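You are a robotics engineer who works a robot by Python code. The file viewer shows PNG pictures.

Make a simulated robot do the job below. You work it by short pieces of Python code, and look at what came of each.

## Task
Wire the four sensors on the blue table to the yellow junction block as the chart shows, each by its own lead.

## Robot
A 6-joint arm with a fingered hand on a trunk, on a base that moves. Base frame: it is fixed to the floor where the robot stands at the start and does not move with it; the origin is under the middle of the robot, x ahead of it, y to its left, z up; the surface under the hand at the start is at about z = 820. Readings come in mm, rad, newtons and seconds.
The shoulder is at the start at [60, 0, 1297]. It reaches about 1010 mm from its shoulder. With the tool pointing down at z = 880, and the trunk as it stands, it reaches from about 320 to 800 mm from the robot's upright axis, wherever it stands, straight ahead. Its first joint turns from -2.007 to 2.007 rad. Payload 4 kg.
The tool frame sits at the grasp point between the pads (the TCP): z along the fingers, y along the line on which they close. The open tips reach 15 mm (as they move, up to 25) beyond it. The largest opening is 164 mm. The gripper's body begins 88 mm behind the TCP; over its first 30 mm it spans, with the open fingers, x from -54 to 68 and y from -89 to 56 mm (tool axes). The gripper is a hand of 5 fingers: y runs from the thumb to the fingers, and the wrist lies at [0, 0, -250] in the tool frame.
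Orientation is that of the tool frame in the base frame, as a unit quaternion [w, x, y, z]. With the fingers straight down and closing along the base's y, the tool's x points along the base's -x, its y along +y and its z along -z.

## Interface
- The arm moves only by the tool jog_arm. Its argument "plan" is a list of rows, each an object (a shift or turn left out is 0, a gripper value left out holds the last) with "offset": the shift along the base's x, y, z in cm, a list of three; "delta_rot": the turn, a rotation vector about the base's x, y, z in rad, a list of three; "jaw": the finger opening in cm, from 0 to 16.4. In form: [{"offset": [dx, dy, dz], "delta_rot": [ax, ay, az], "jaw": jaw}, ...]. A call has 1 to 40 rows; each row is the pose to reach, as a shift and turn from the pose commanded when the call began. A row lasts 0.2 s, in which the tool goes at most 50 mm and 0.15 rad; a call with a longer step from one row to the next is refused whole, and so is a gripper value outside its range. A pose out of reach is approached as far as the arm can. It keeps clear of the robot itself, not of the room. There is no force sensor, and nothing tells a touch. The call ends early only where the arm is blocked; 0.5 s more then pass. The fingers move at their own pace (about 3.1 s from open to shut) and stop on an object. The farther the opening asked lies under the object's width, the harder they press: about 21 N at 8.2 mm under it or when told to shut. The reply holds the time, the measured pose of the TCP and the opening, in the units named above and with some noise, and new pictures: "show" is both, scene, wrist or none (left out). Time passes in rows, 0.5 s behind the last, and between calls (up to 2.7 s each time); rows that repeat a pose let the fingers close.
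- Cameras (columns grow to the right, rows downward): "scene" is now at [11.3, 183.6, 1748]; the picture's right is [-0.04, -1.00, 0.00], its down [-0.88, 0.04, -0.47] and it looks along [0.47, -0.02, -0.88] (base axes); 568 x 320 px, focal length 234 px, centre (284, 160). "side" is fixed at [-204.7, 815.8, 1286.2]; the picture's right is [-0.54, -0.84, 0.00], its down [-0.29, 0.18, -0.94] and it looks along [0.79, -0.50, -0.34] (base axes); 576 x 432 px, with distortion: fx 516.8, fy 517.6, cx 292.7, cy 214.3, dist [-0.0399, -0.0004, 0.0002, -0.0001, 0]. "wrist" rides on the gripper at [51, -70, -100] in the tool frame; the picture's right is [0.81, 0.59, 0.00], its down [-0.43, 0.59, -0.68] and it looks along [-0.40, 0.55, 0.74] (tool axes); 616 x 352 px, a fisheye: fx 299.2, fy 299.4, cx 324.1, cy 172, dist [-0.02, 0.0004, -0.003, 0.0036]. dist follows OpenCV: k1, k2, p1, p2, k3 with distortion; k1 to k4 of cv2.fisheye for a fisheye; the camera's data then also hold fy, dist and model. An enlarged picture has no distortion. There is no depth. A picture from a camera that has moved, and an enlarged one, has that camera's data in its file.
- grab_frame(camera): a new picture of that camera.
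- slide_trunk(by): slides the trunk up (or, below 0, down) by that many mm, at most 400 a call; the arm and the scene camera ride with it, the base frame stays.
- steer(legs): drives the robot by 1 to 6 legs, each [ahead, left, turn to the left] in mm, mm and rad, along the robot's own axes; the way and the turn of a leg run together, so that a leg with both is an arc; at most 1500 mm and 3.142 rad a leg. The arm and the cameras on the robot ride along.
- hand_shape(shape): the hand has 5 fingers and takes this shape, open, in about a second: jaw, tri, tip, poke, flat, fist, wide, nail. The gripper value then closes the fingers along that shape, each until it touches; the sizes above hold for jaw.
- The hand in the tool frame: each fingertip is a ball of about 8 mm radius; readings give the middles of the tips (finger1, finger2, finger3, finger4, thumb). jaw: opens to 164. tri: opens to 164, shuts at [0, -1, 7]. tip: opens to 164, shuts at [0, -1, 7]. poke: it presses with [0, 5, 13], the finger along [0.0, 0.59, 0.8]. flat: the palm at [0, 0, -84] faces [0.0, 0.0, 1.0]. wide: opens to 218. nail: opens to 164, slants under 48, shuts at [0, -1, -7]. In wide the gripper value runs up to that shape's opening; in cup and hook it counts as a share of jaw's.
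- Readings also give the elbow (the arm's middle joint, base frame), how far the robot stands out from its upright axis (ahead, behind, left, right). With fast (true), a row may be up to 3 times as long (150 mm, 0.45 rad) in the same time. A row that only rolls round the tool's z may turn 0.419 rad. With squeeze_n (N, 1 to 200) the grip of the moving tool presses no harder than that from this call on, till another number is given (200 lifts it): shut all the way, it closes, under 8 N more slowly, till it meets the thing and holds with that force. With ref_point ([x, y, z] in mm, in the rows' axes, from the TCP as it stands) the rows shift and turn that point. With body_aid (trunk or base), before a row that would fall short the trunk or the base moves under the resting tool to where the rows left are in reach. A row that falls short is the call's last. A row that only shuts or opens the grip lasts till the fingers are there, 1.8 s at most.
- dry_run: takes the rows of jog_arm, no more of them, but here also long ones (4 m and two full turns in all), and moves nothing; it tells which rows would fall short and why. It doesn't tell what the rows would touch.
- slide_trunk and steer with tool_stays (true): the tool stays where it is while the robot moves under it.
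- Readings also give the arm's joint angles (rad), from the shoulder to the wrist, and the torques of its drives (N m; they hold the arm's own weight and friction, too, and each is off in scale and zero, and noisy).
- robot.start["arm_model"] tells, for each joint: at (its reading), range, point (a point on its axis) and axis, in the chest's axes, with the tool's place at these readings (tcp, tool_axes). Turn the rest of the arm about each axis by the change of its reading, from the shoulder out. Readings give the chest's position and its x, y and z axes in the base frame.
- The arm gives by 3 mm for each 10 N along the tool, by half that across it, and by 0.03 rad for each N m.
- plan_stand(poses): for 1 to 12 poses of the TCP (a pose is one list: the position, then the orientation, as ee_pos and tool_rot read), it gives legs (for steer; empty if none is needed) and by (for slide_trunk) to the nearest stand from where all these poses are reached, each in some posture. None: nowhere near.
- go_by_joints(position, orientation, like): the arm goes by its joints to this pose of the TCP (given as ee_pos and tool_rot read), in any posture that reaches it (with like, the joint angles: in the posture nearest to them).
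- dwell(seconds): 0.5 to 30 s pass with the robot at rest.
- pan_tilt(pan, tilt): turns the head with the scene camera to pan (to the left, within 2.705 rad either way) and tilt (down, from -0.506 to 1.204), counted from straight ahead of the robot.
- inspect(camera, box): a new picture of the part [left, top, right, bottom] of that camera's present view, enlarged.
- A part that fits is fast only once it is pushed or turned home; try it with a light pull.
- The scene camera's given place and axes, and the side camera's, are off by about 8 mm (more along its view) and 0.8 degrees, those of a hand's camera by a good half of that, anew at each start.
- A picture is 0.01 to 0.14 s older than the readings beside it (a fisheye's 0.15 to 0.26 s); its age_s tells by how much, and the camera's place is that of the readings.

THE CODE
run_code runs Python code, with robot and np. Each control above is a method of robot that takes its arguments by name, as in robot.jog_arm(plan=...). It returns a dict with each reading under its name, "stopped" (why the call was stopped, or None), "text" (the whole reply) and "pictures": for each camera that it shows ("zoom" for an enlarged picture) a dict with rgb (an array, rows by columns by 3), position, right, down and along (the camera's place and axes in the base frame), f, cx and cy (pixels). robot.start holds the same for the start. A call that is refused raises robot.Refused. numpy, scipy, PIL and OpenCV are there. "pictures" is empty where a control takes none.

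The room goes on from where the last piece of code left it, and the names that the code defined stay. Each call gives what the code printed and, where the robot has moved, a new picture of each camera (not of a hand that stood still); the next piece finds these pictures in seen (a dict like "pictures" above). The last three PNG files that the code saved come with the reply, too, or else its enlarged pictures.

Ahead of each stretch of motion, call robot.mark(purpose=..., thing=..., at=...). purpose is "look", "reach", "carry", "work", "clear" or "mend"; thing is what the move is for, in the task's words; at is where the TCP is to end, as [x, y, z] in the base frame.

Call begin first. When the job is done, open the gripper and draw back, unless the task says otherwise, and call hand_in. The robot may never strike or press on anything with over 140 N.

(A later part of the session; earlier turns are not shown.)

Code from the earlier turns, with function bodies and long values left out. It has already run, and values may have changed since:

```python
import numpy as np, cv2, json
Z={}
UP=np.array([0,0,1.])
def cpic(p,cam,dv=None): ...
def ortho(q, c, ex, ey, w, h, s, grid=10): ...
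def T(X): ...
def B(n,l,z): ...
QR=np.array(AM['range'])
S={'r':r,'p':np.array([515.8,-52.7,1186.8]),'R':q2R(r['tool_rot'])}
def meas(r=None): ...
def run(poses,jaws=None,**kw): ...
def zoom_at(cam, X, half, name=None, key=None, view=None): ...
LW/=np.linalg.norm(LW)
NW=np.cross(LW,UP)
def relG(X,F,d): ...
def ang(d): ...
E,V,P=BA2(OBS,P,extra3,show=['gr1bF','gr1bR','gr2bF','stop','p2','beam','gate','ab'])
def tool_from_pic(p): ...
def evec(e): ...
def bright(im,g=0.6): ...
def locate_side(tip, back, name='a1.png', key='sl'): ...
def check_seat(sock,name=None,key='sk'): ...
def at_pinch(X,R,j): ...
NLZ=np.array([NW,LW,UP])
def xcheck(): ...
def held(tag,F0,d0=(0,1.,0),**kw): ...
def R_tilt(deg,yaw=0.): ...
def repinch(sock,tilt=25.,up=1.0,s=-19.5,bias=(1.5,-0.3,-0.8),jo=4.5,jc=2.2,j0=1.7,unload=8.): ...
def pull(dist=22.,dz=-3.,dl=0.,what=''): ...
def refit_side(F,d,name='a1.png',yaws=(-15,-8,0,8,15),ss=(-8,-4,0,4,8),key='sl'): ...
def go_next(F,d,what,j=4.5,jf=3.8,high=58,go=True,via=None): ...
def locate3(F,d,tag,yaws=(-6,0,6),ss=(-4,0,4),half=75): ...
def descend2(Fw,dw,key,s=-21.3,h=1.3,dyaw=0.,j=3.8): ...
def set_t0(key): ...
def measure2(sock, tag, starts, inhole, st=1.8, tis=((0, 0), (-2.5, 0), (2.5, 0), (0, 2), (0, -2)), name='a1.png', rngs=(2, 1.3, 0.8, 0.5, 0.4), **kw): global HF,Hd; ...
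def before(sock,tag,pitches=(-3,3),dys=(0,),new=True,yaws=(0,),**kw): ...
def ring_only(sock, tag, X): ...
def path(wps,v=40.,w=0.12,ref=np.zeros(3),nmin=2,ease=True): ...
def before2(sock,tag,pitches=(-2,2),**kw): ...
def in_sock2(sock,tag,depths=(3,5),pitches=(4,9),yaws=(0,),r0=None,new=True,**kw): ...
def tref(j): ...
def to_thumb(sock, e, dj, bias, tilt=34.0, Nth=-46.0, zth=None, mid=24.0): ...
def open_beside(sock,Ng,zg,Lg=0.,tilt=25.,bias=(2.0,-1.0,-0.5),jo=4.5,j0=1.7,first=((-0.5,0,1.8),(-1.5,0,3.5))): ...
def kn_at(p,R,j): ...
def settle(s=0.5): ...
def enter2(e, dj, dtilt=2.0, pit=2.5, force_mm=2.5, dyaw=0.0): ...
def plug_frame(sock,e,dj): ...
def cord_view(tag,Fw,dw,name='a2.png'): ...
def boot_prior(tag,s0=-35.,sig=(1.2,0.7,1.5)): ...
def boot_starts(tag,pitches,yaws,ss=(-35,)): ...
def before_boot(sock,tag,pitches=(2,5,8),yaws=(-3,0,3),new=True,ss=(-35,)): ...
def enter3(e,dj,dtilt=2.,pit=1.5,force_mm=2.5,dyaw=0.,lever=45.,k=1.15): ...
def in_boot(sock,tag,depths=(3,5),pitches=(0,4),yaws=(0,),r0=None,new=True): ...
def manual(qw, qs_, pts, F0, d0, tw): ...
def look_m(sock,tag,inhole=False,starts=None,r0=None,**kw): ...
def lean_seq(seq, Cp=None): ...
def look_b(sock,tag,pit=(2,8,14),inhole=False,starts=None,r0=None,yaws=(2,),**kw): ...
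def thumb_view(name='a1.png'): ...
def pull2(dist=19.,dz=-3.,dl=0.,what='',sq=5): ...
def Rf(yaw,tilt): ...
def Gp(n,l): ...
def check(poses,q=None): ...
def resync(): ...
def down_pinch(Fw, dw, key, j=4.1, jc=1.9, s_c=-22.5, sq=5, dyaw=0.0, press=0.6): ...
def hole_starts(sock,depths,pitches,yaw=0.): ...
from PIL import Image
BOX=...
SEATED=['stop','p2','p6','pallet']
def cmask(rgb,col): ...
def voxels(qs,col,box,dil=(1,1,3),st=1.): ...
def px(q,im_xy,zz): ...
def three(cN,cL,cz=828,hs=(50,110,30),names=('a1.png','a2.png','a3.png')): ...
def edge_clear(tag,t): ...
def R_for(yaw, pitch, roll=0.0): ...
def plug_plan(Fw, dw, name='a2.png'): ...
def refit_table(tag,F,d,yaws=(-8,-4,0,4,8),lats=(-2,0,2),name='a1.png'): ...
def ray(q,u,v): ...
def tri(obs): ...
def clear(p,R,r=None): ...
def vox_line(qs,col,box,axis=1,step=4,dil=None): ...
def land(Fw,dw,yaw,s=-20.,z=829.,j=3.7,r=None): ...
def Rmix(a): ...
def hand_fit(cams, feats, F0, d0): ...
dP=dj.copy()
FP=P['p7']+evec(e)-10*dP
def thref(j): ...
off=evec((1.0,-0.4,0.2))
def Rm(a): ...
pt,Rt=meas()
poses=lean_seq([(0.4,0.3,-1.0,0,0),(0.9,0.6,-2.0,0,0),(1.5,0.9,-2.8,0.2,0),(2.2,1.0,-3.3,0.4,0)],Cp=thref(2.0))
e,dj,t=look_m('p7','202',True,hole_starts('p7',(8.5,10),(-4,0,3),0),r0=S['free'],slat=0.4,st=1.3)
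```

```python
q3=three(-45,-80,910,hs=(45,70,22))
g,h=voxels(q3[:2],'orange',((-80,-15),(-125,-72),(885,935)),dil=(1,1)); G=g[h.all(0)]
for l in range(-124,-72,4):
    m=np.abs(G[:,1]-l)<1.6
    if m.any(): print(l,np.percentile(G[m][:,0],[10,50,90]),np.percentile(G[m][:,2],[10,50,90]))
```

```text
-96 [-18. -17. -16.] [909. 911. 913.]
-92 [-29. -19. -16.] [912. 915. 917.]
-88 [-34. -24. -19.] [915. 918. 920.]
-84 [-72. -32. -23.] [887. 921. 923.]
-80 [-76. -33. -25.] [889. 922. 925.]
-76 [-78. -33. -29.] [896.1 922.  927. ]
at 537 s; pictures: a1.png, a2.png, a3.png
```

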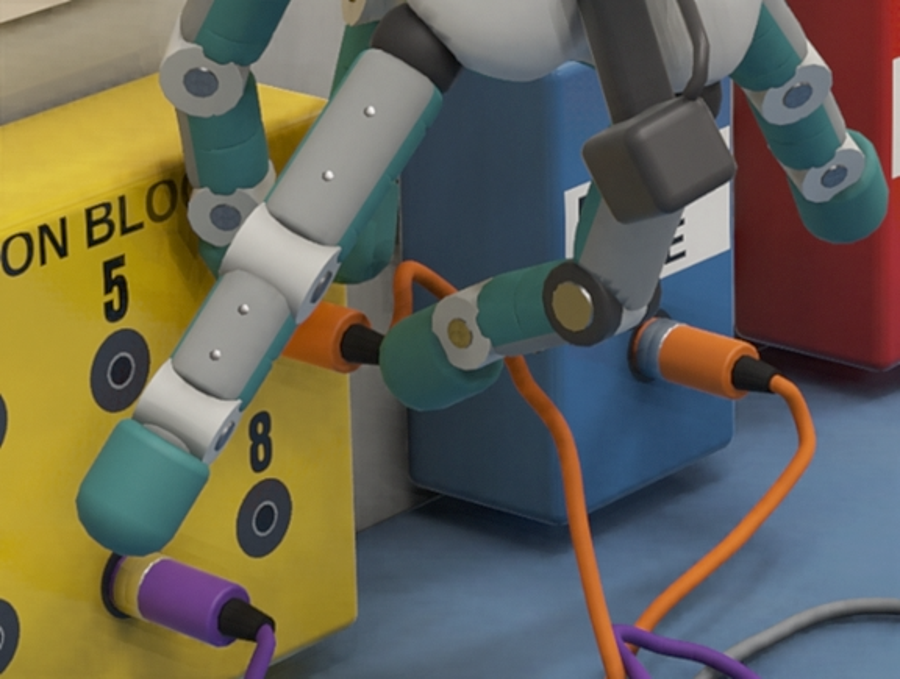

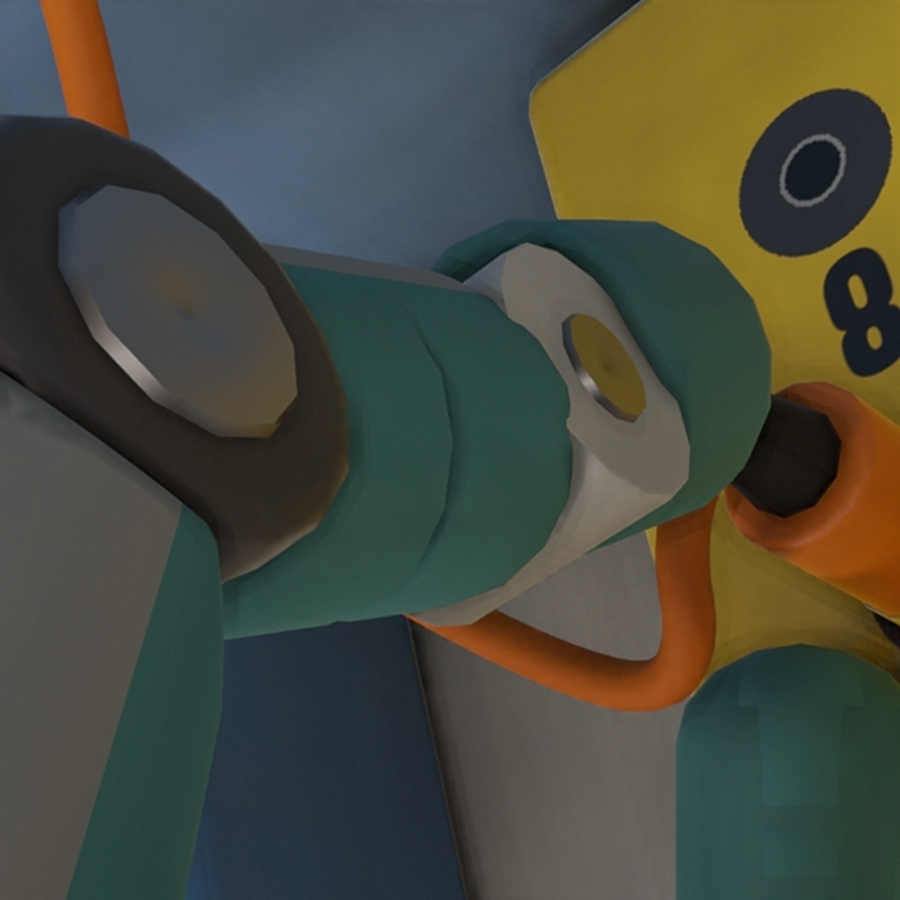

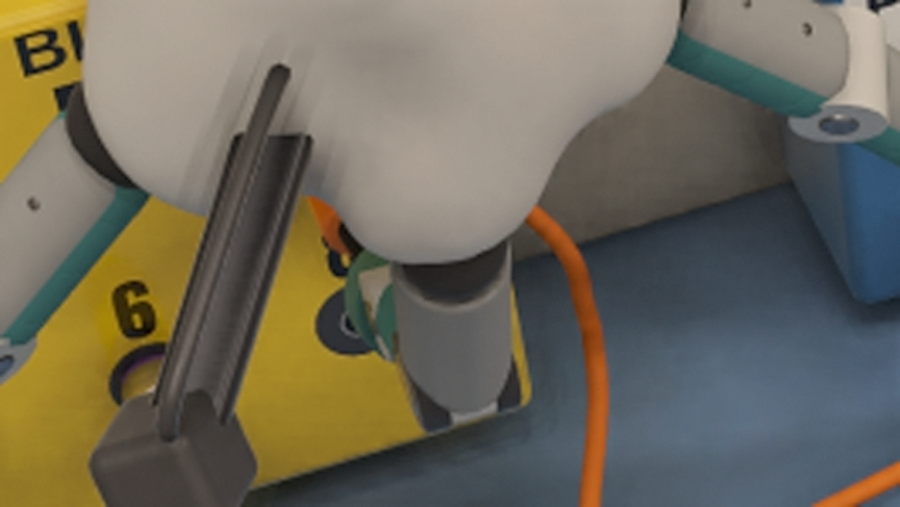

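```python
R0=S['R'].copy(); p0=S['p'].copy(); off=evec((1.0,-0.4,0.2))
pg,_=at_pinch(P['p7']+evec((-16.5,0.6,0.3))-off,R0,3.6); print(NLZ@(pg-p0))
dN=((pg-p0)@NW)*NW; dO=pg-p0-dN
poses=[(p0+a*dN+b*dO,R0) for a,b in ((0.3,0),(0.65,0.02),(0.92,0.15),(1,0.5),(1,0.85),(1,1),(1,1),(1,1))]
jaws=[None,3.6]+[None]*4+[2.15,None]
check(poses); print([clear(*q_,S['r188']) for q_ in poses])
robot.mark(purpose='work',thing='light pull on the orange plug in port 7',at=(pg-4*NW).tolist())
poses+= [(pg-2*NW,R0),(pg-3.5*NW,R0),(pg-4*NW,R0)]; jaws+=[None]*3
run(poses,jaws,squeeze_n=7); settle(0.5)
pt,Rt=meas(); HF=Rt.T@(P['p7']-pt-off); Hd=Rt.T@NW
e,dj,t=look_m('p7','203',True,hole_starts('p7',(4,7,10),(-3,2),0),r0=S['free'],slat=0.4,st=1.3); print(edge_clear('203',t))
```

```text
[-11.44   1.26 -20.19]
8 rows; q min [-0.51  0.67  0.    1.5  -0.2   0.41  0.29] max [-0.51  0.69  0.    1.54 -0.17  0.45  0.32] step [0.   0.01 0.   0.02 0.01 0.01 0.01]
[('block', -3.0), ('block', 0.9), ('block', 4.0), ('block', 4.9), ('block', 4.9), ('block', 4.9), ('block', 4.9), ('block', 4.9)]
t 544.6 stopped None tcp(T) [-42.02 -64.22 909.1 ] err [ 1.27 -1.63  0.67] rot err mrad [-2.9   5.81  0.82] w 28.3
  q [-0.51  0.68  0.    1.56 -0.2   0.4   0.32] tq [  2.04 -20.54   0.    -8.55  -0.03  -0.28  -0.08] chest z 1097.7
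  tips f2,f3,th [[12.9, 15.3, 6.2], [-13.6, 15.6, 4.7], [0.2, -16.2, 3.0]]
t 545.2 stopped None tcp(T) [-42.49 -64.04 908.8 ] err [ 0.81 -1.45  0.37] rot err mrad [-2.9   5.81  0.82] w 28.5
  q [-0.51  0.68  0.    1.56 -0.2   0.4   0.32] tq [  0.95 -20.21  -0.04  -8.59  -0.09  -0.28   0.03] chest z 1097.8
  tips f2,f3,th [[12.9, 15.3, 6.2], [-13.6, 15.6, 4.7], [0.2, -16.2, 3.0]]
ring [602.43   2.6    2.6 ]
score 52.7 tip-socket [ 9.93 -0.16  0.18] yaw,pitch [-0.37 -0.05] shift [0.43 0.36 0.52]
score 43.1 tip-socket [-0.74  0.03  1.61] yaw,pitch [-5.75 -7.11] shift [1.   0.12 2.52]
score 42.4 tip-socket [9.86 0.66 0.89] yaw,pitch [3.51 3.21] shift [1.26 0.05 0.29]
in hand [-0.97 37.35 16.18] [0.   0.87 0.49] tips rel plug [[-24.1, -13.9, -2.1], [-24.6, 12.6, -0.6], [-53.2, -1.3, -14.7]]
knuckles [-13.92 -10.43 -14.66] tilt 29.6 true-cmd [2.54 0.05 0.44]
force [-1.36  0.26 -1.14]
('block', 10.5)
at 545 s; pictures: scene, wrist, side, a1.png
```

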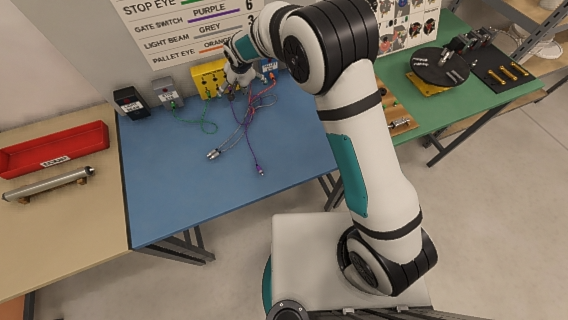

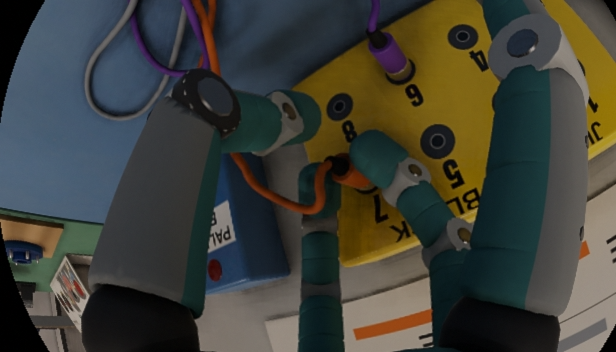

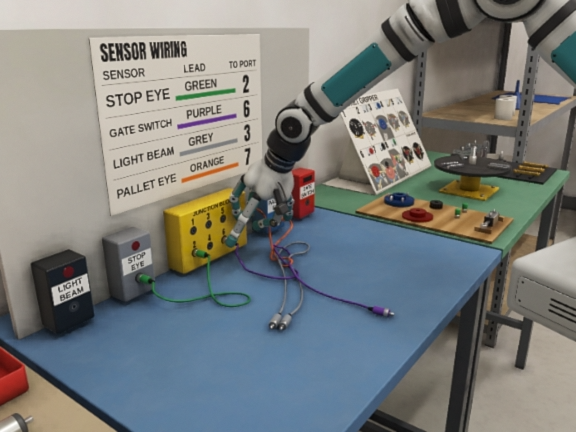

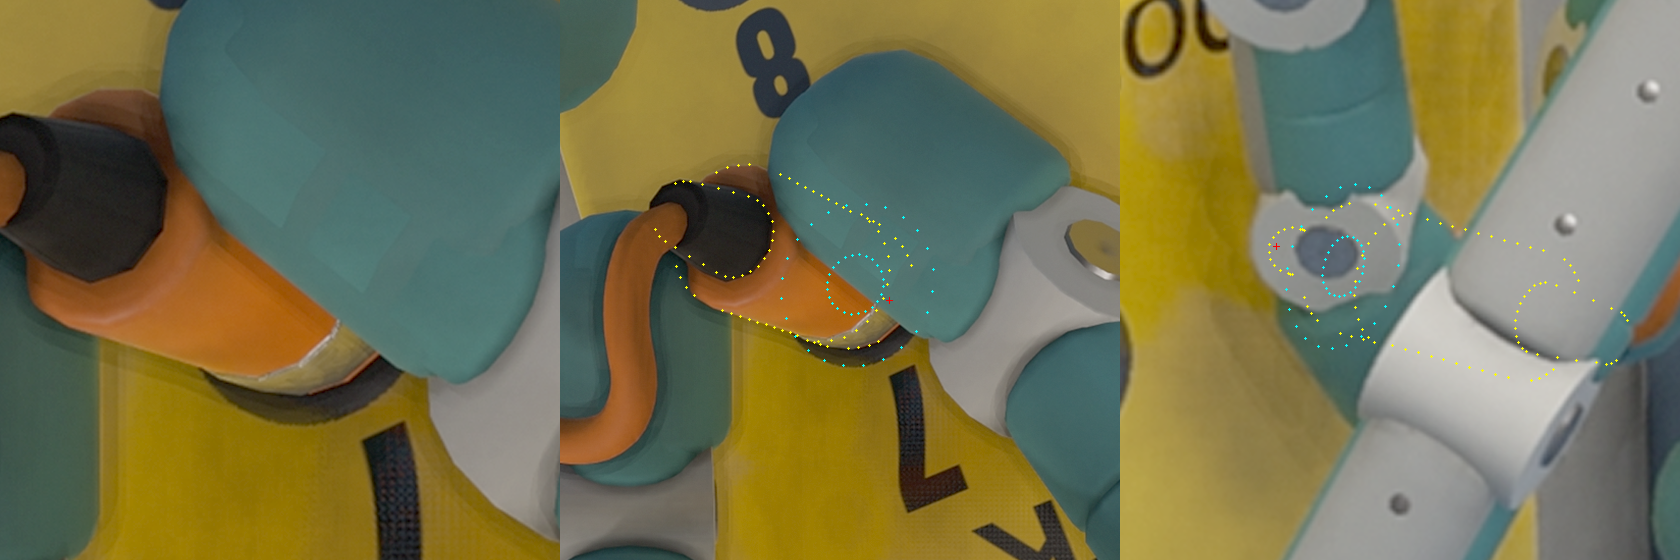

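```python
SEATED.append('p7') if 'p7' not in SEATED else None
print(SEATED,list(BOX))
Fp,dp=locate_side((395,315),(368,308))
qc=cpic(zoom_at('scene',B(-200,-60,824),70,None),'scene'); qs=cpic(zoom_at('side',B(-200,-80,824),150,None),'side')
C=B(-210,-100,823)
Image.fromarray(np.vstack([bright(ortho(q,C,-LW,-NW,600,420,2,grid=50),0.85) for q in (qc,)])).save('a2.png')
Image.fromarray(bright(ortho(qs,C,-LW,-NW,600,420,2,grid=50),0.85)).save('a3.png')
```

```text
['stop', 'p2', 'p6', 'pallet', 'p7'] ['block', 'pallet', 'gate', 'stop', 'beam']
score 58 [-392.84  -14.96  827.46] [-171.64    0.  ]
at 550 s; pictures: a1.png, a2.png, a3.png
```

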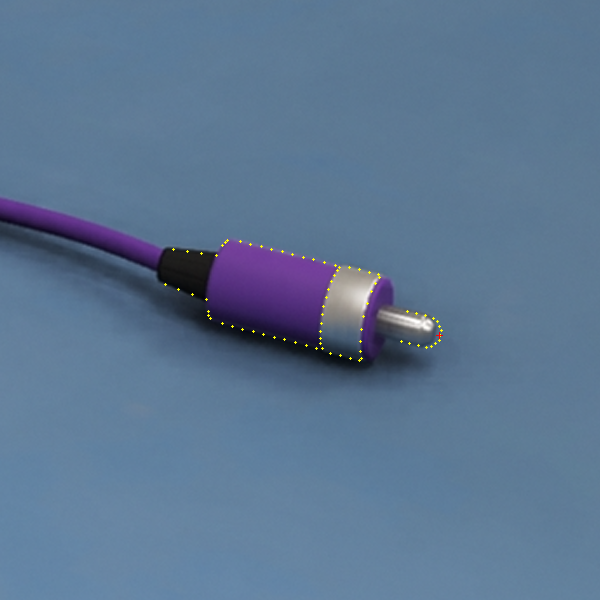

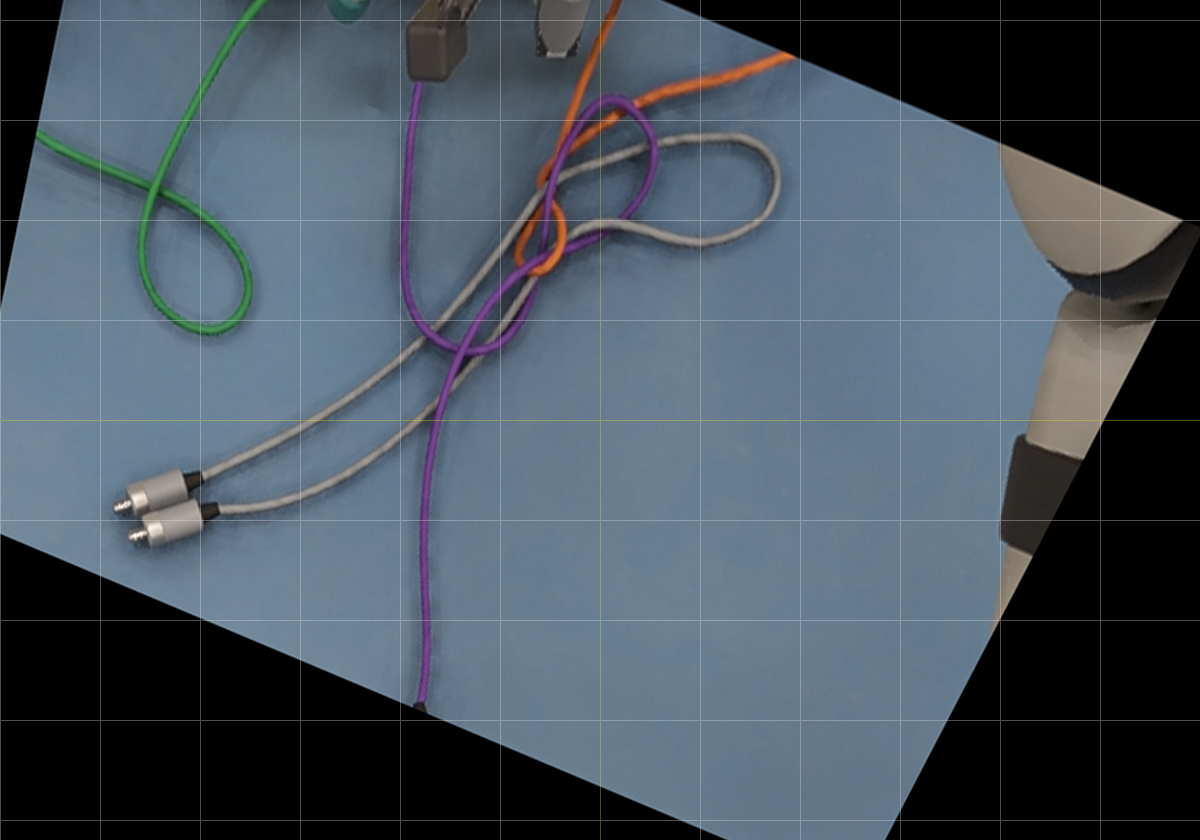

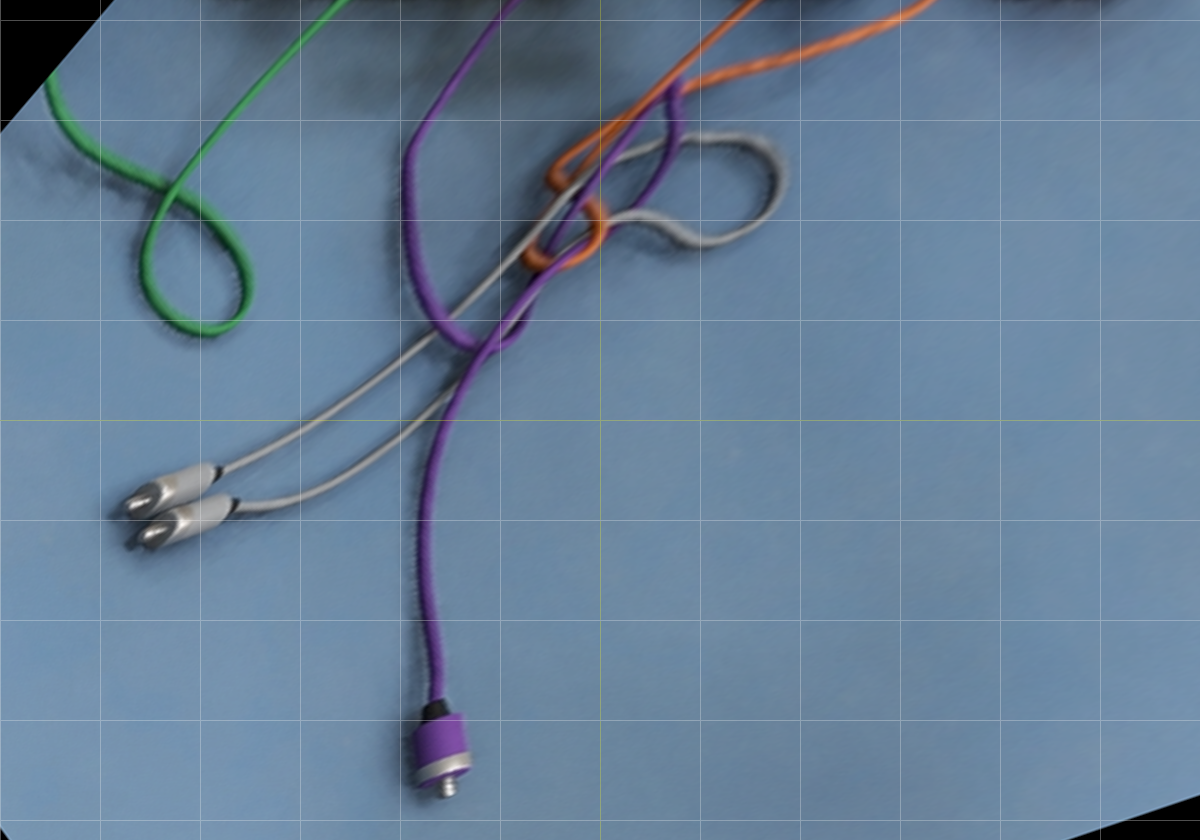

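```python
q3=three(-115,-80,832,hs=(42,70,20))
print(QR)
```

```text
[[-1.95  1.95]
 [-0.31  2.71]
 [ 0.    0.  ]
 [ 0.03  2.57]
 [-2.86  2.86]
 [-1.41  1.41]
 [-3.    3.  ]]
at 553 s; pictures: a1.png, a2.png, a3.png
```

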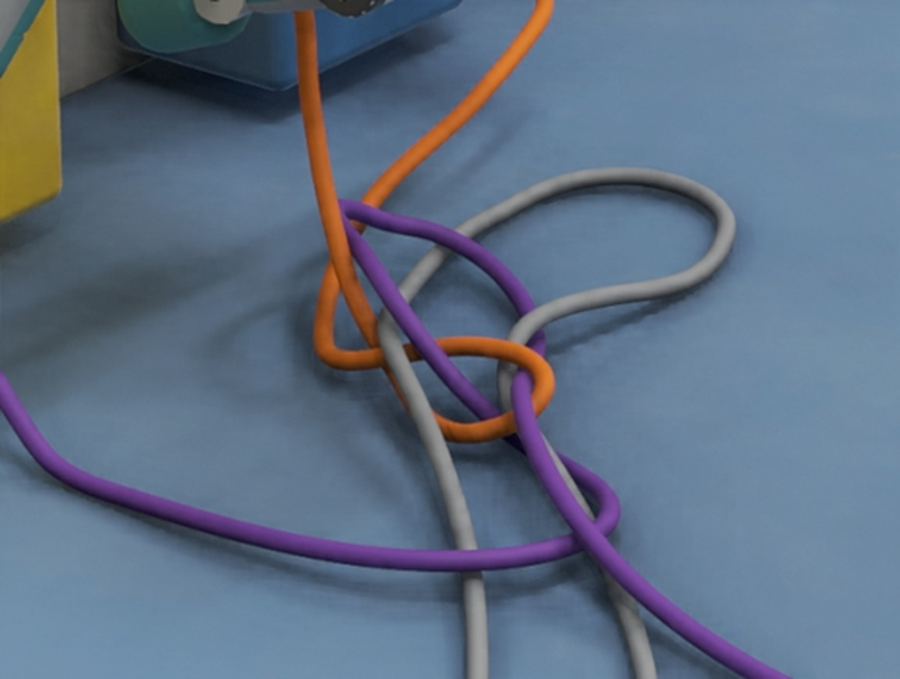

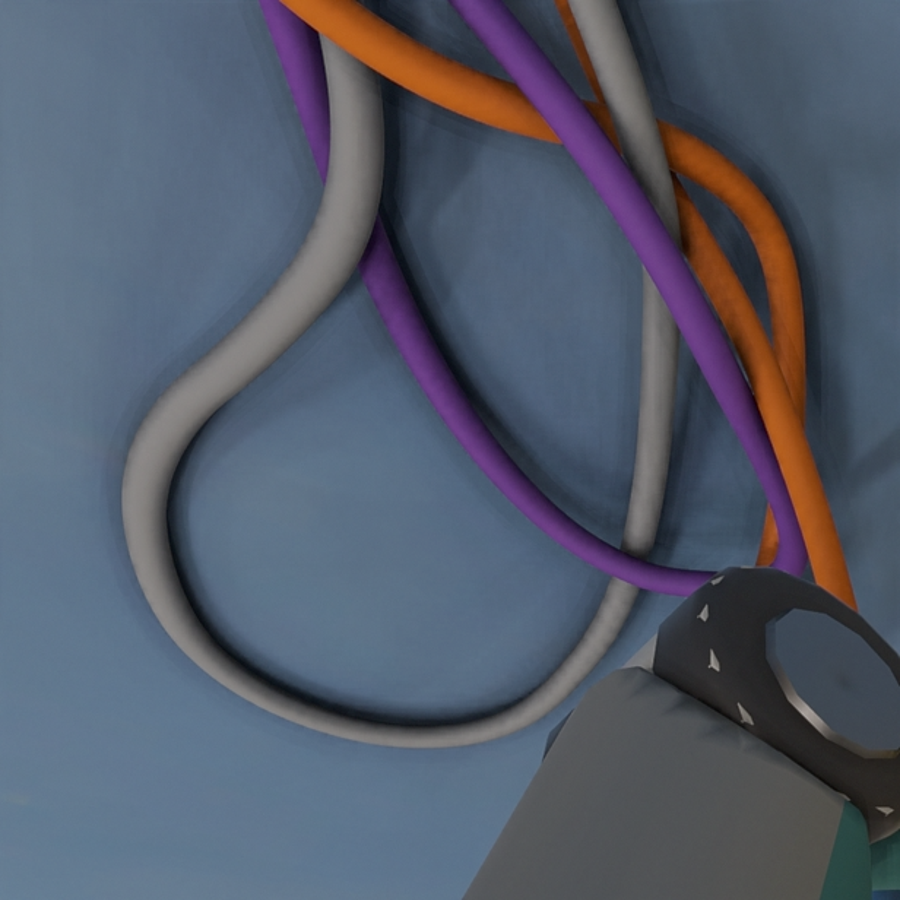

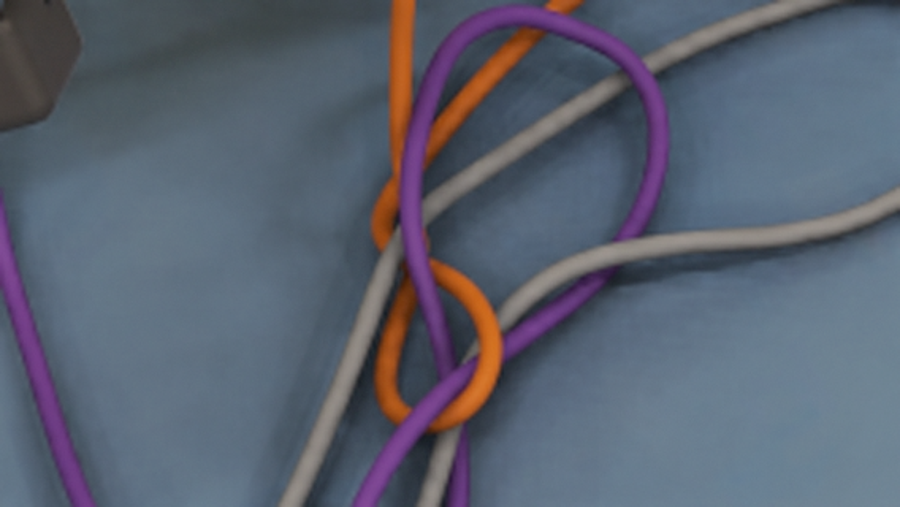

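```python
p0=S['p'].copy(); R0=S['R'].copy()
psi=ang(dp)[0]+90; Rc=Rf(psi,0); cref=np.array([0,-2.,6.8])
ph=Fp-14*dp; ph=ph+(852-ph[2])*UP-Rc@cref-evec((1.0,-0.3,0))
rel=[(p0+evec((-1,0,1)),R0),(p0+evec((-3,0,5)),R0),(p0+evec((-5,0,16)),R0),(p0+evec((-9,0,32)),R0)]
S_p,S_R=S['p'],S['R']; S['p'],S['R']=rel[-1]
go=path([(B(-110,-58,975),Rf(-10,20)),(B(-270,-35,950),Rf(-55,4)),(ph+evec((6,0,35)),Rc),(ph,Rc)],v=42,w=0.13)
S['p'],S['R']=S_p,S_R
poses=rel+go; check(poses); print([clear(*q_,S['r188']) for q_ in poses[:9]])
robot.mark(purpose='clear',thing='orange plug in port 7',at=rel[-1][0].tolist())
run(rel,[3.8,None,None,None],squeeze_n=10)
robot.mark(purpose='reach',thing='purple plug',at=(ph-22*UP).tolist())
run(go,[3.5]+[None]*(len(go)-1)); settle(0.5)
Fw,dw=locate3(Fp,dp,'204')
check_seat('p7','a2.png')
```

```text
23 rows; q min [-0.71  0.22  0.    1.57 -0.2   0.39  0.31] max [-0.51  0.68  0.    2.26 -0.    0.88  1.77] step [0.02 0.04 0.   0.08 0.02 0.08 0.14]
[('plug_p7', -1.6), ('plug_p7', -0.8), ('plug_p7', 5.4), ('plug_p7', 19.1), ('plug_p7', 30.3), ('plug_p7', 44.8), ('plug_p7', 61.4), ('plug_p7', 73.1), ('plug_p7', 85.7)]
t 554.1 stopped None tcp(T) [-52.63 -63.71 939.7 ] err [-0.34 -1.12 -0.73] rot err mrad [-2.9   5.81  0.82] w 39.1
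  q [-0.52  0.61  0.    1.59 -0.18  0.44  0.3 ] tq [  2.07 -19.52  -0.03 -10.51  -0.05  -0.7   -0.07] chest z 1097.7
  tips f2,f3,th [[16.3, 22.3, 7.0], [-15.7, 22.1, 5.6], [0.1, -27.4, 6.3]]
t 558.1 stopped None tcp(T) [-380.13  -16.43  858.6 ] err [-0.44 -1.83 -0.2 ] rot err mrad [ 0.5  -1.94  4.23] w 34.9
  q [-0.71  0.29  0.    2.27  0.    0.58  1.76] tq [  1.59 -11.94   0.48  -6.53  -0.03  -0.23  -0.09] chest z 1096.9
  tips f2,f3,th [[15.3, 20.2, 6.6], [-14.4, 20.4, 6.3], [0.5, -24.8, 5.5]]
t 558.6 stopped None tcp(T) [-380.13  -16.43  858.8 ] err [-0.44 -1.83  0.  ] rot err mrad [ 0.5  -1.94  4.23] w 34.9
  q [-0.71  0.29  0.    2.27  0.    0.58  1.76] tq [  1.33 -12.36   0.49  -6.8   -0.02  -0.1   -0.06] chest z 1096.8
  tips f2,f3,th [[15.3, 20.2, 6.6], [-14.4, 20.4, 6.3], [0.5, -24.8, 5.5]]
score 62 free dz 0.8
wrist [-393.4   -13.64  827.47] [-171.94    0.  ] rel guess [0.37 1.39 0.  ] picture-command [-0.84 -2.29 -0.14] picture-reading [-0.4  -0.46 -0.14]
p7 score 70 depth 10.34 yaw,pitch [ 0.92 -0.75]
at 559 s; pictures: scene, wrist, side, a1.png, a2.png
```

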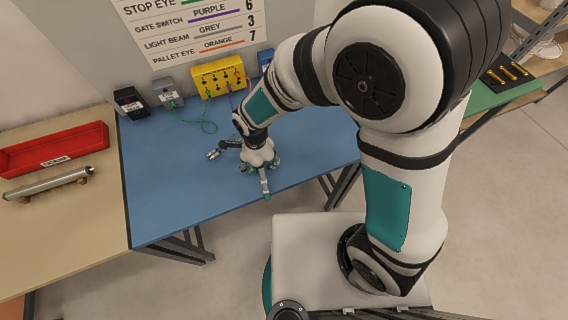

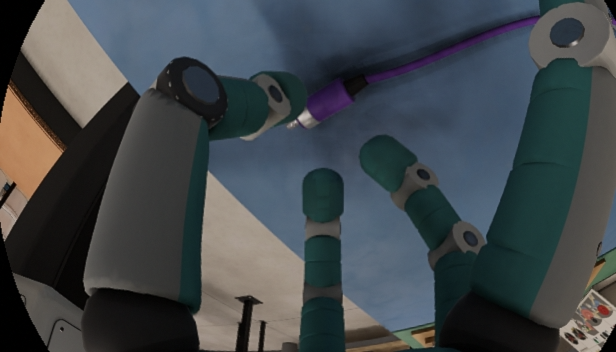

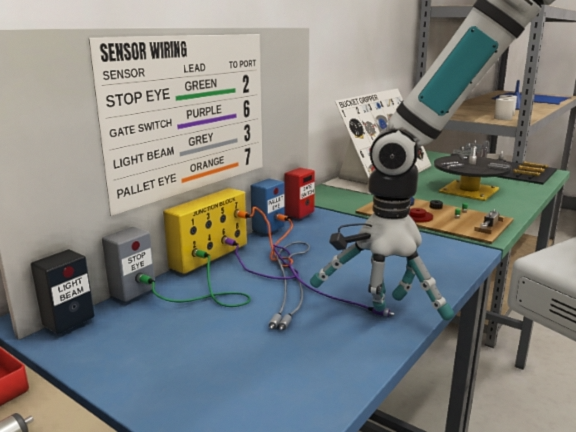

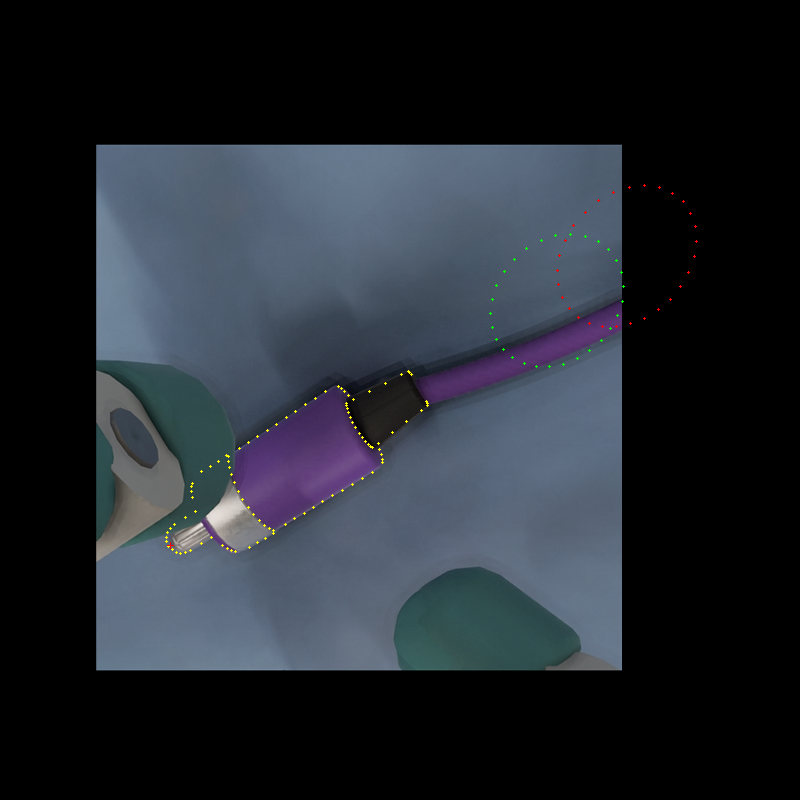

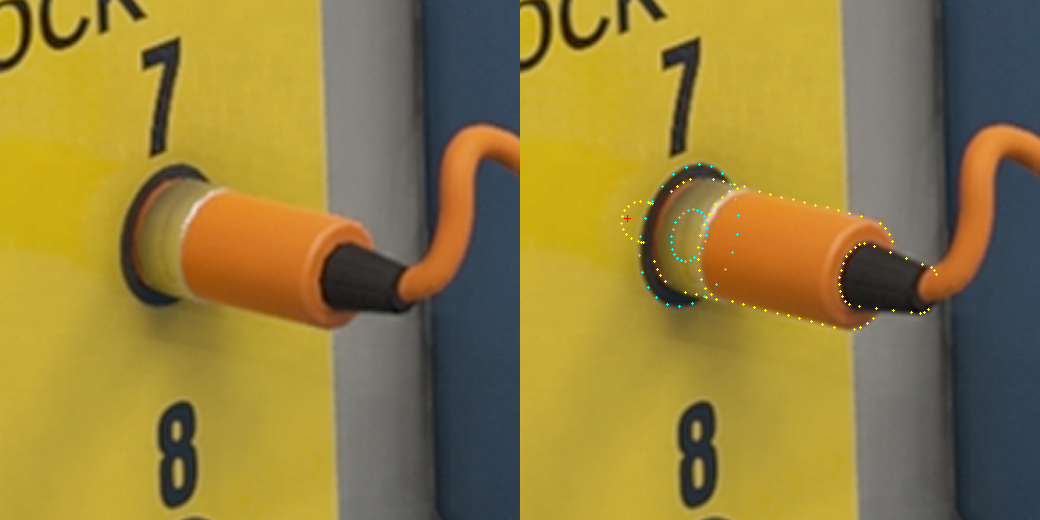

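```python
pt,Rt=tool_from_pic(Z['w204']); rel=relG(pt+Rt@cref,Fw,dw); rt=np.cross(dw,UP); print(rel)
zr=0.5*((pt+Rt@cref)[2]+(meas()[0]+meas()[1]@cref)[2])
mv=(-14.5-rel[0])*dw-rel[1]*rt+(828.6-zr)*UP; h_=mv-mv[2]*UP; p0=S['p'].copy(); R0=S['R'].copy()
poses=[(p0+a*h_+b*mv[2]*UP,R0) for a,b in ((0.6,0.2),(1,0.55),(1,0.85),(1,0.98),(1,1),(1,1),(1,1))]; check(poses)
run(poses,[None]*5+[0.6,None],squeeze_n=9)
p0=S['p'].copy(); robot.mark(purpose='carry',thing='purple plug toward the gate switch',at=(p0+25*UP).tolist())
run([(p0+z_*UP,R0) for z_ in (5,13,21,25)]); settle(0.5); S['free']=S['r']
print(S['r']['fingertips'])
held('205',np.array([-14.5,-1.5,8.]),d0=(-1.,0,0),pitches=(0,))
```

```text
[-12.28  -3.02  24.4 ]
7 rows; q min [-0.71  0.31  0.    2.24 -0.    0.54  1.77] max [-0.71  0.36  0.    2.25 -0.    0.58  1.77] step [0.   0.02 0.   0.   0.   0.02 0.  ]
t 561.3 stopped None tcp(T) [-377.81  -10.9   837.  ] err [0.1  0.41 1.53] rot err mrad [ 0.5  -1.94  4.23] w 14.8
  q [-0.72  0.35  0.    2.25  0.    0.53  1.77] tq [  1.71 -12.8    0.61  -6.82  -0.01  -0.08  -0.04] chest z 1096.9
  tips f2,f3,th [[6.6, 12.1, 6.6], [-6.8, 11.2, 5.2], [-0.4, -12.7, 4.3]]
t 562.6 stopped None tcp(T) [-376.95  -10.05  861.1 ] err [0.96 1.26 0.63] rot err mrad [ 0.5  -1.94  4.23] w 14.7
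  q [-0.72  0.29  0.    2.25  0.    0.59  1.77] tq [  0.97 -12.48   0.2   -6.62   0.02  -0.04   0.1 ] chest z 1096.8
  tips f2,f3,th [[6.6, 11.1, 5.1], [-7.1, 9.8, 6.3], [0.5, -14.0, 6.1]]
t 563.1 stopped None tcp(T) [-377.18  -10.07  861.  ] err [0.74 1.23 0.53] rot err mrad [ 0.5  -1.94  4.23] w 14.8
  q [-0.72  0.29  0.    2.25  0.    0.59  1.77] tq [  0.86 -11.48   0.06  -7.26   0.    -0.09  -0.06] chest z 1096.8
  tips f2,f3,th [[7.6, 11.8, 4.5], [-7.1, 9.8, 6.3], [0.5, -14.0, 6.1]]
[[89.8, -28.3, 5.0], [7.6, 11.8, 4.5], [-7.1, 9.8, 6.3], [-94.7, -31.0, 3.5], [0.5, -14.0, 6.1]]
score 66.6 in hand [-16.06  -2.28   9.97] [-1.    0.01  0.03] shift [-0.24 -0.7   0.94]
score 28.5 in hand [-10.88  -0.54  12.47] [-1.    0.05  0.07] shift [2.33 0.44 1.84]
tips rel plug [[-23.6, -14.4, 4.7], [-8.9, -12.2, 3.4], [-16.8, 11.5, 3.3]] plug [-392.57  -12.49  850.62] [-170.5    -2.03]
at 563 s; pictures: scene, wrist, side, a1.png
```

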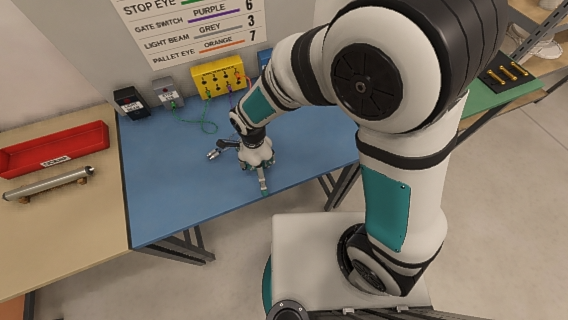

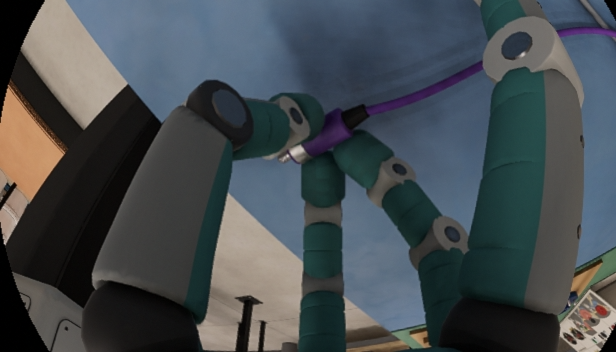

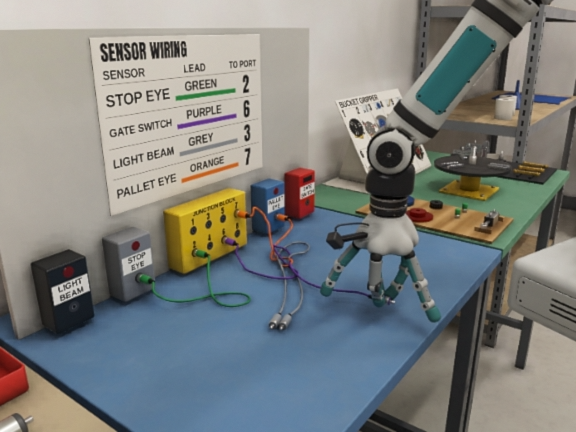

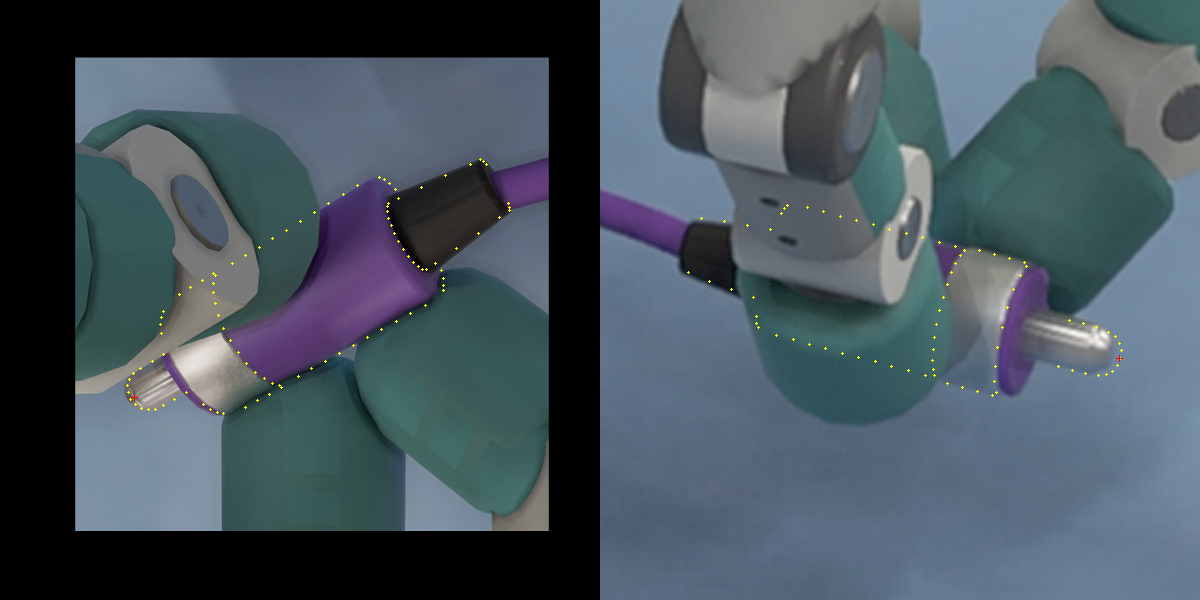

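```python
Q=np.array([-135.,-72.])
def rad_pose(phi,r,z=856.,yaw=None):
    yaw=phi if yaw is None else yaw; R=Rf(yaw+90-360,0); c=Q+r*np.array([np.cos(np.radians(phi)),np.sin(np.radians(phi))])
    return (B(c[0],c[1],z)-(R@(HF-38*Hd))*np.array([1,1,0]),R)
poses=path([rad_pose(180,245,856,192),rad_pose(195,275,855,198),rad_pose(207,305,855,207)],v=20,w=0.1); check(poses)
robot.mark(purpose='carry',thing='purple plug toward the gate switch',at=poses[-1][0].tolist())
run(poses); settle(0.5); print(S['r']['fingertips'])
held('206',HF,d0=Hd,pitches=(0,),name='a3.png')
q3=three(-130,-80,832,hs=(70,70,30),names=('a1.png',None,'a2.png'))
```

```text
15 rows; q min [-0.69  0.18  0.    2.26 -0.    0.51  0.88] max [-0.14  0.29  0.    2.45 -0.    0.59  1.75] step [0.06 0.02 0.   0.03 0.   0.01 0.09]
t 566.4 stopped None tcp(T) [-424.87 -223.67  854.6 ] err [ 0.13 -0.73 -0.4 ] rot err mrad [1.02 2.64 1.16] w 14.4
  q [-0.14  0.18  0.    2.44  0.01  0.52  0.87] tq [ 1.42 -9.6  -0.29 -6.57 -0.12  0.09  0.01] chest z 1097.4
  tips f2,f3,th [[7.6, 9.8, 6.1], [-8.8, 10.6, 6.3], [0.5, -14.0, 6.1]]
t 566.9 stopped None tcp(T) [-424.83 -223.58  854.7 ] err [ 0.17 -0.64 -0.3 ] rot err mrad [ 1.02  2.64 -3.3 ] w 14.4
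  q [-0.14  0.18  0.    2.44  0.    0.52  0.87] tq [ 1.32 -9.4   0.59 -6.46 -0.01 -0.05 -0.03] chest z 1097.4
  tips f2,f3,th [[7.6, 9.8, 6.1], [-8.8, 10.6, 6.3], [0.5, -14.0, 6.1]]
[[89.8, -28.3, 5.0], [7.6, 9.8, 6.1], [-8.8, 10.6, 6.3], [-94.7, -31.0, 3.5], [0.5, -14.0, 6.1]]
score 80.1 in hand [-16.13  -1.83  10.94] [-1.    0.03  0.03] shift [ 0.86 -2.19  0.22]
score 55.6 in hand [-15.6   -2.88  10.09] [-1.    0.02  0.06] shift [ 2.84  0.38 -0.67]
tips rel plug [[-23.6, -12.2, 4.0], [-7.2, -12.6, 4.4], [-17.1, 11.7, 4.3]] plug [-438.75 -229.94  844.69] [-151.66   -1.7 ]
at 567 s; pictures: scene, wrist, side, a3.png, a1.png, a2.png
```

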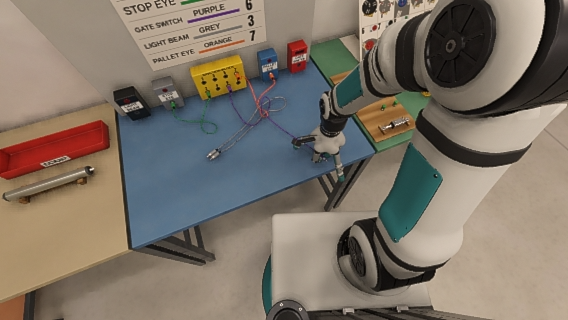

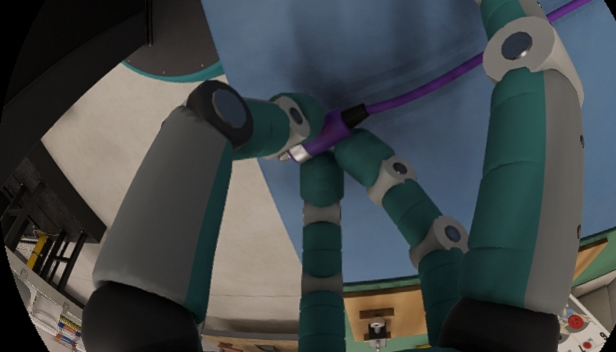

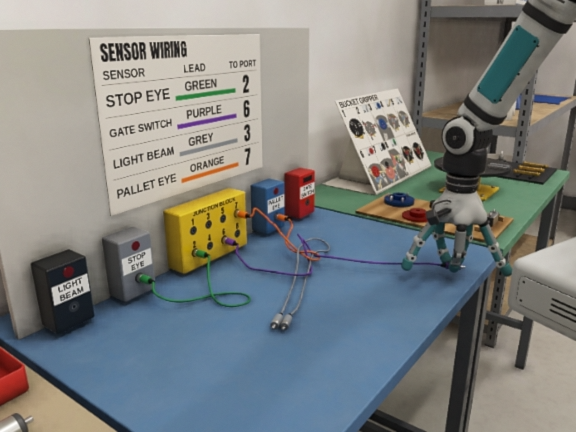

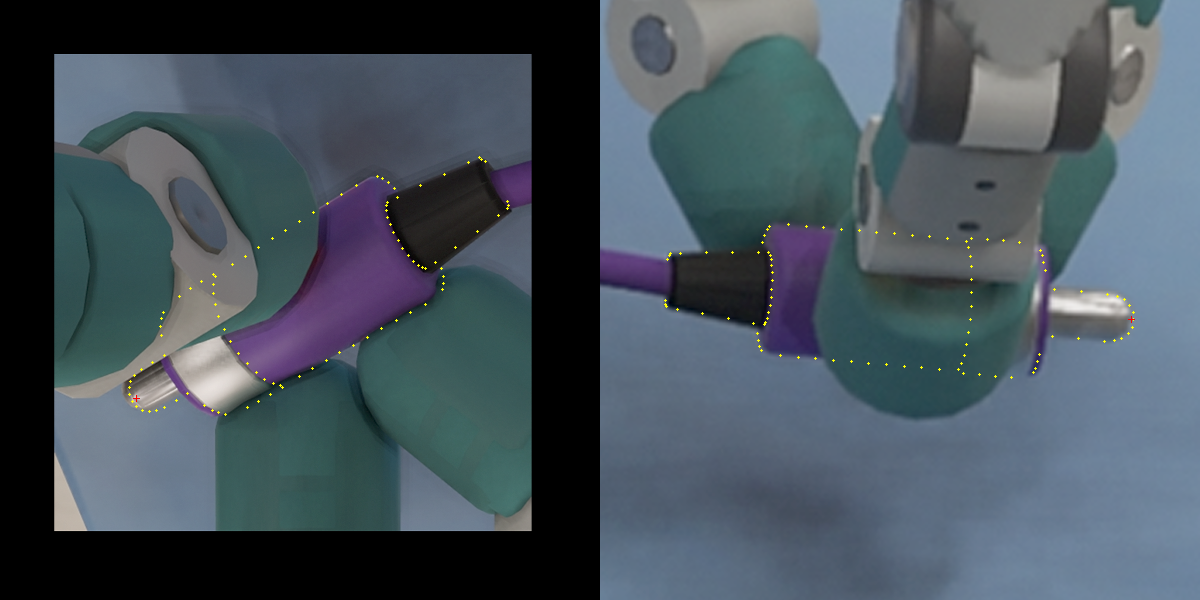

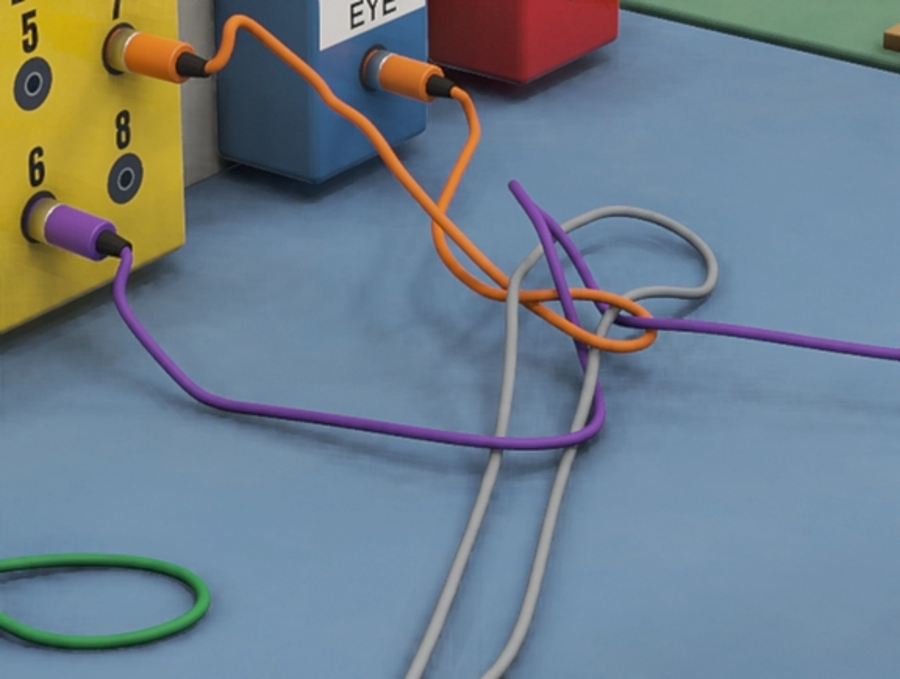

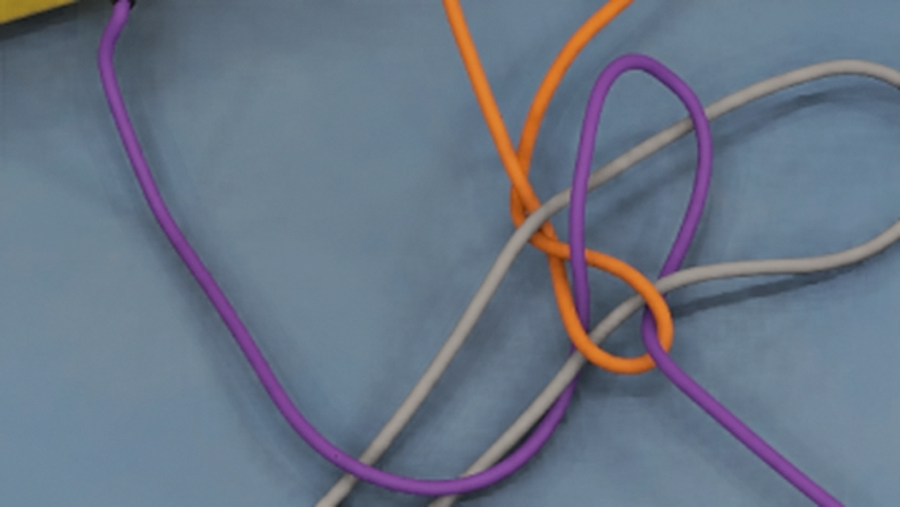

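```python
def tri_px(qa,ua,qb,ub,ka=1.,kb=1.):
    rs=[]
    for q,u,k in ((qa,ua,ka),(qb,ub,kb)):
        u=(np.array(u,float)+.5)/k; v=q['along']+q['right']*(u[0]-q['cx'])/q['f']+q['down']*(u[1]-q['cy'])/q['f']; rs.append((q['position'],v/np.linalg.norm(v)))
    A=sum(np.eye(3)-np.outer(v,v) for o,v in rs); b=sum((np.eye(3)-np.outer(v,v))@o for o,v in rs); X=np.linalg.solve(A,b)
    return T(X).round(0),round(np.linalg.norm(np.cross(X-rs[0][0],rs[0][1])),1)
ka=900/max(q3[0]['rgb'].shape[:2]); kb=900/max(q3[2]['rgb'].shape[:2])
print('exit',tri_px(q3[0],(652,324),q3[2],(658,355),ka,kb),'neck',tri_px(q3[0],(520,296),q3[2],(545,240),ka,kb),'U',tri_px(q3[0],(513,184),q3[2],(632,62),ka,kb))
print(T(S['p']+S['R']@(HF-38*Hd)))
```

```text
exit (array([-183., -114.,  842.]), np.float64(0.8)) neck (array([-141., -100.,  846.]), np.float64(0.5)) U (array([-111., -136.,  866.]), np.float64(0.4))
[-406.82 -210.52  845.33]
at 567 s; pictures: none, as the robot has not moved
```

```python
Q=np.array([-183.,-114.])
poses=path([rad_pose(211,275,855,212),rad_pose(218,305,855,218)],v=14,w=0.1); check(poses)
run(poses); settle(0.5); print(S['r']['fingertips'])
q3=three(-150,-110,840,hs=(80,70,34),names=('a1.png',None,'a2.png'))
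```

```text
10 rows; q min [-0.13  0.19  0.    2.38 -0.    0.52  0.42] max [ 0.12  0.23  0.    2.44 -0.    0.54  0.85] step [0.04 0.01 0.   0.01 0.   0.   0.07]
t 569.3 stopped None tcp(T) [-438.   -317.22  856.6 ] err [0.82 0.21 1.6 ] rot err mrad [-5.67  5.99 -0.23] w 14.5
  q [ 0.12  0.22  0.    2.38 -0.01  0.54  0.43] tq [  1.82 -10.68   0.12  -6.8   -0.23   0.02  -0.01] chest z 1097.4
  tips f2,f3,th [[7.6, 9.8, 6.1], [-8.8, 10.6, 6.3], [-0.2, -13.0, 5.4]]
t 569.8 stopped None tcp(T) [-438.03 -317.31  856.6 ] err [0.78 0.12 1.6 ] rot err mrad [-7.41  5.   -0.23] w 14.5
  q [ 0.12  0.22  0.    2.38 -0.01  0.54  0.43] tq [  1.82 -11.     0.    -6.51  -0.05   0.05  -0.06] chest z 1097.4
  tips f2,f3,th [[7.6, 9.8, 6.1], [-8.8, 10.6, 6.3], [-0.2, -13.0, 5.4]]
[[89.8, -28.3, 5.0], [7.6, 9.8, 6.1], [-8.8, 10.6, 6.3], [-94.7, -31.0, 3.5], [-0.2, -13.0, 5.4]]
at 570 s; pictures: scene, wrist, side, a1.png, a2.png
```

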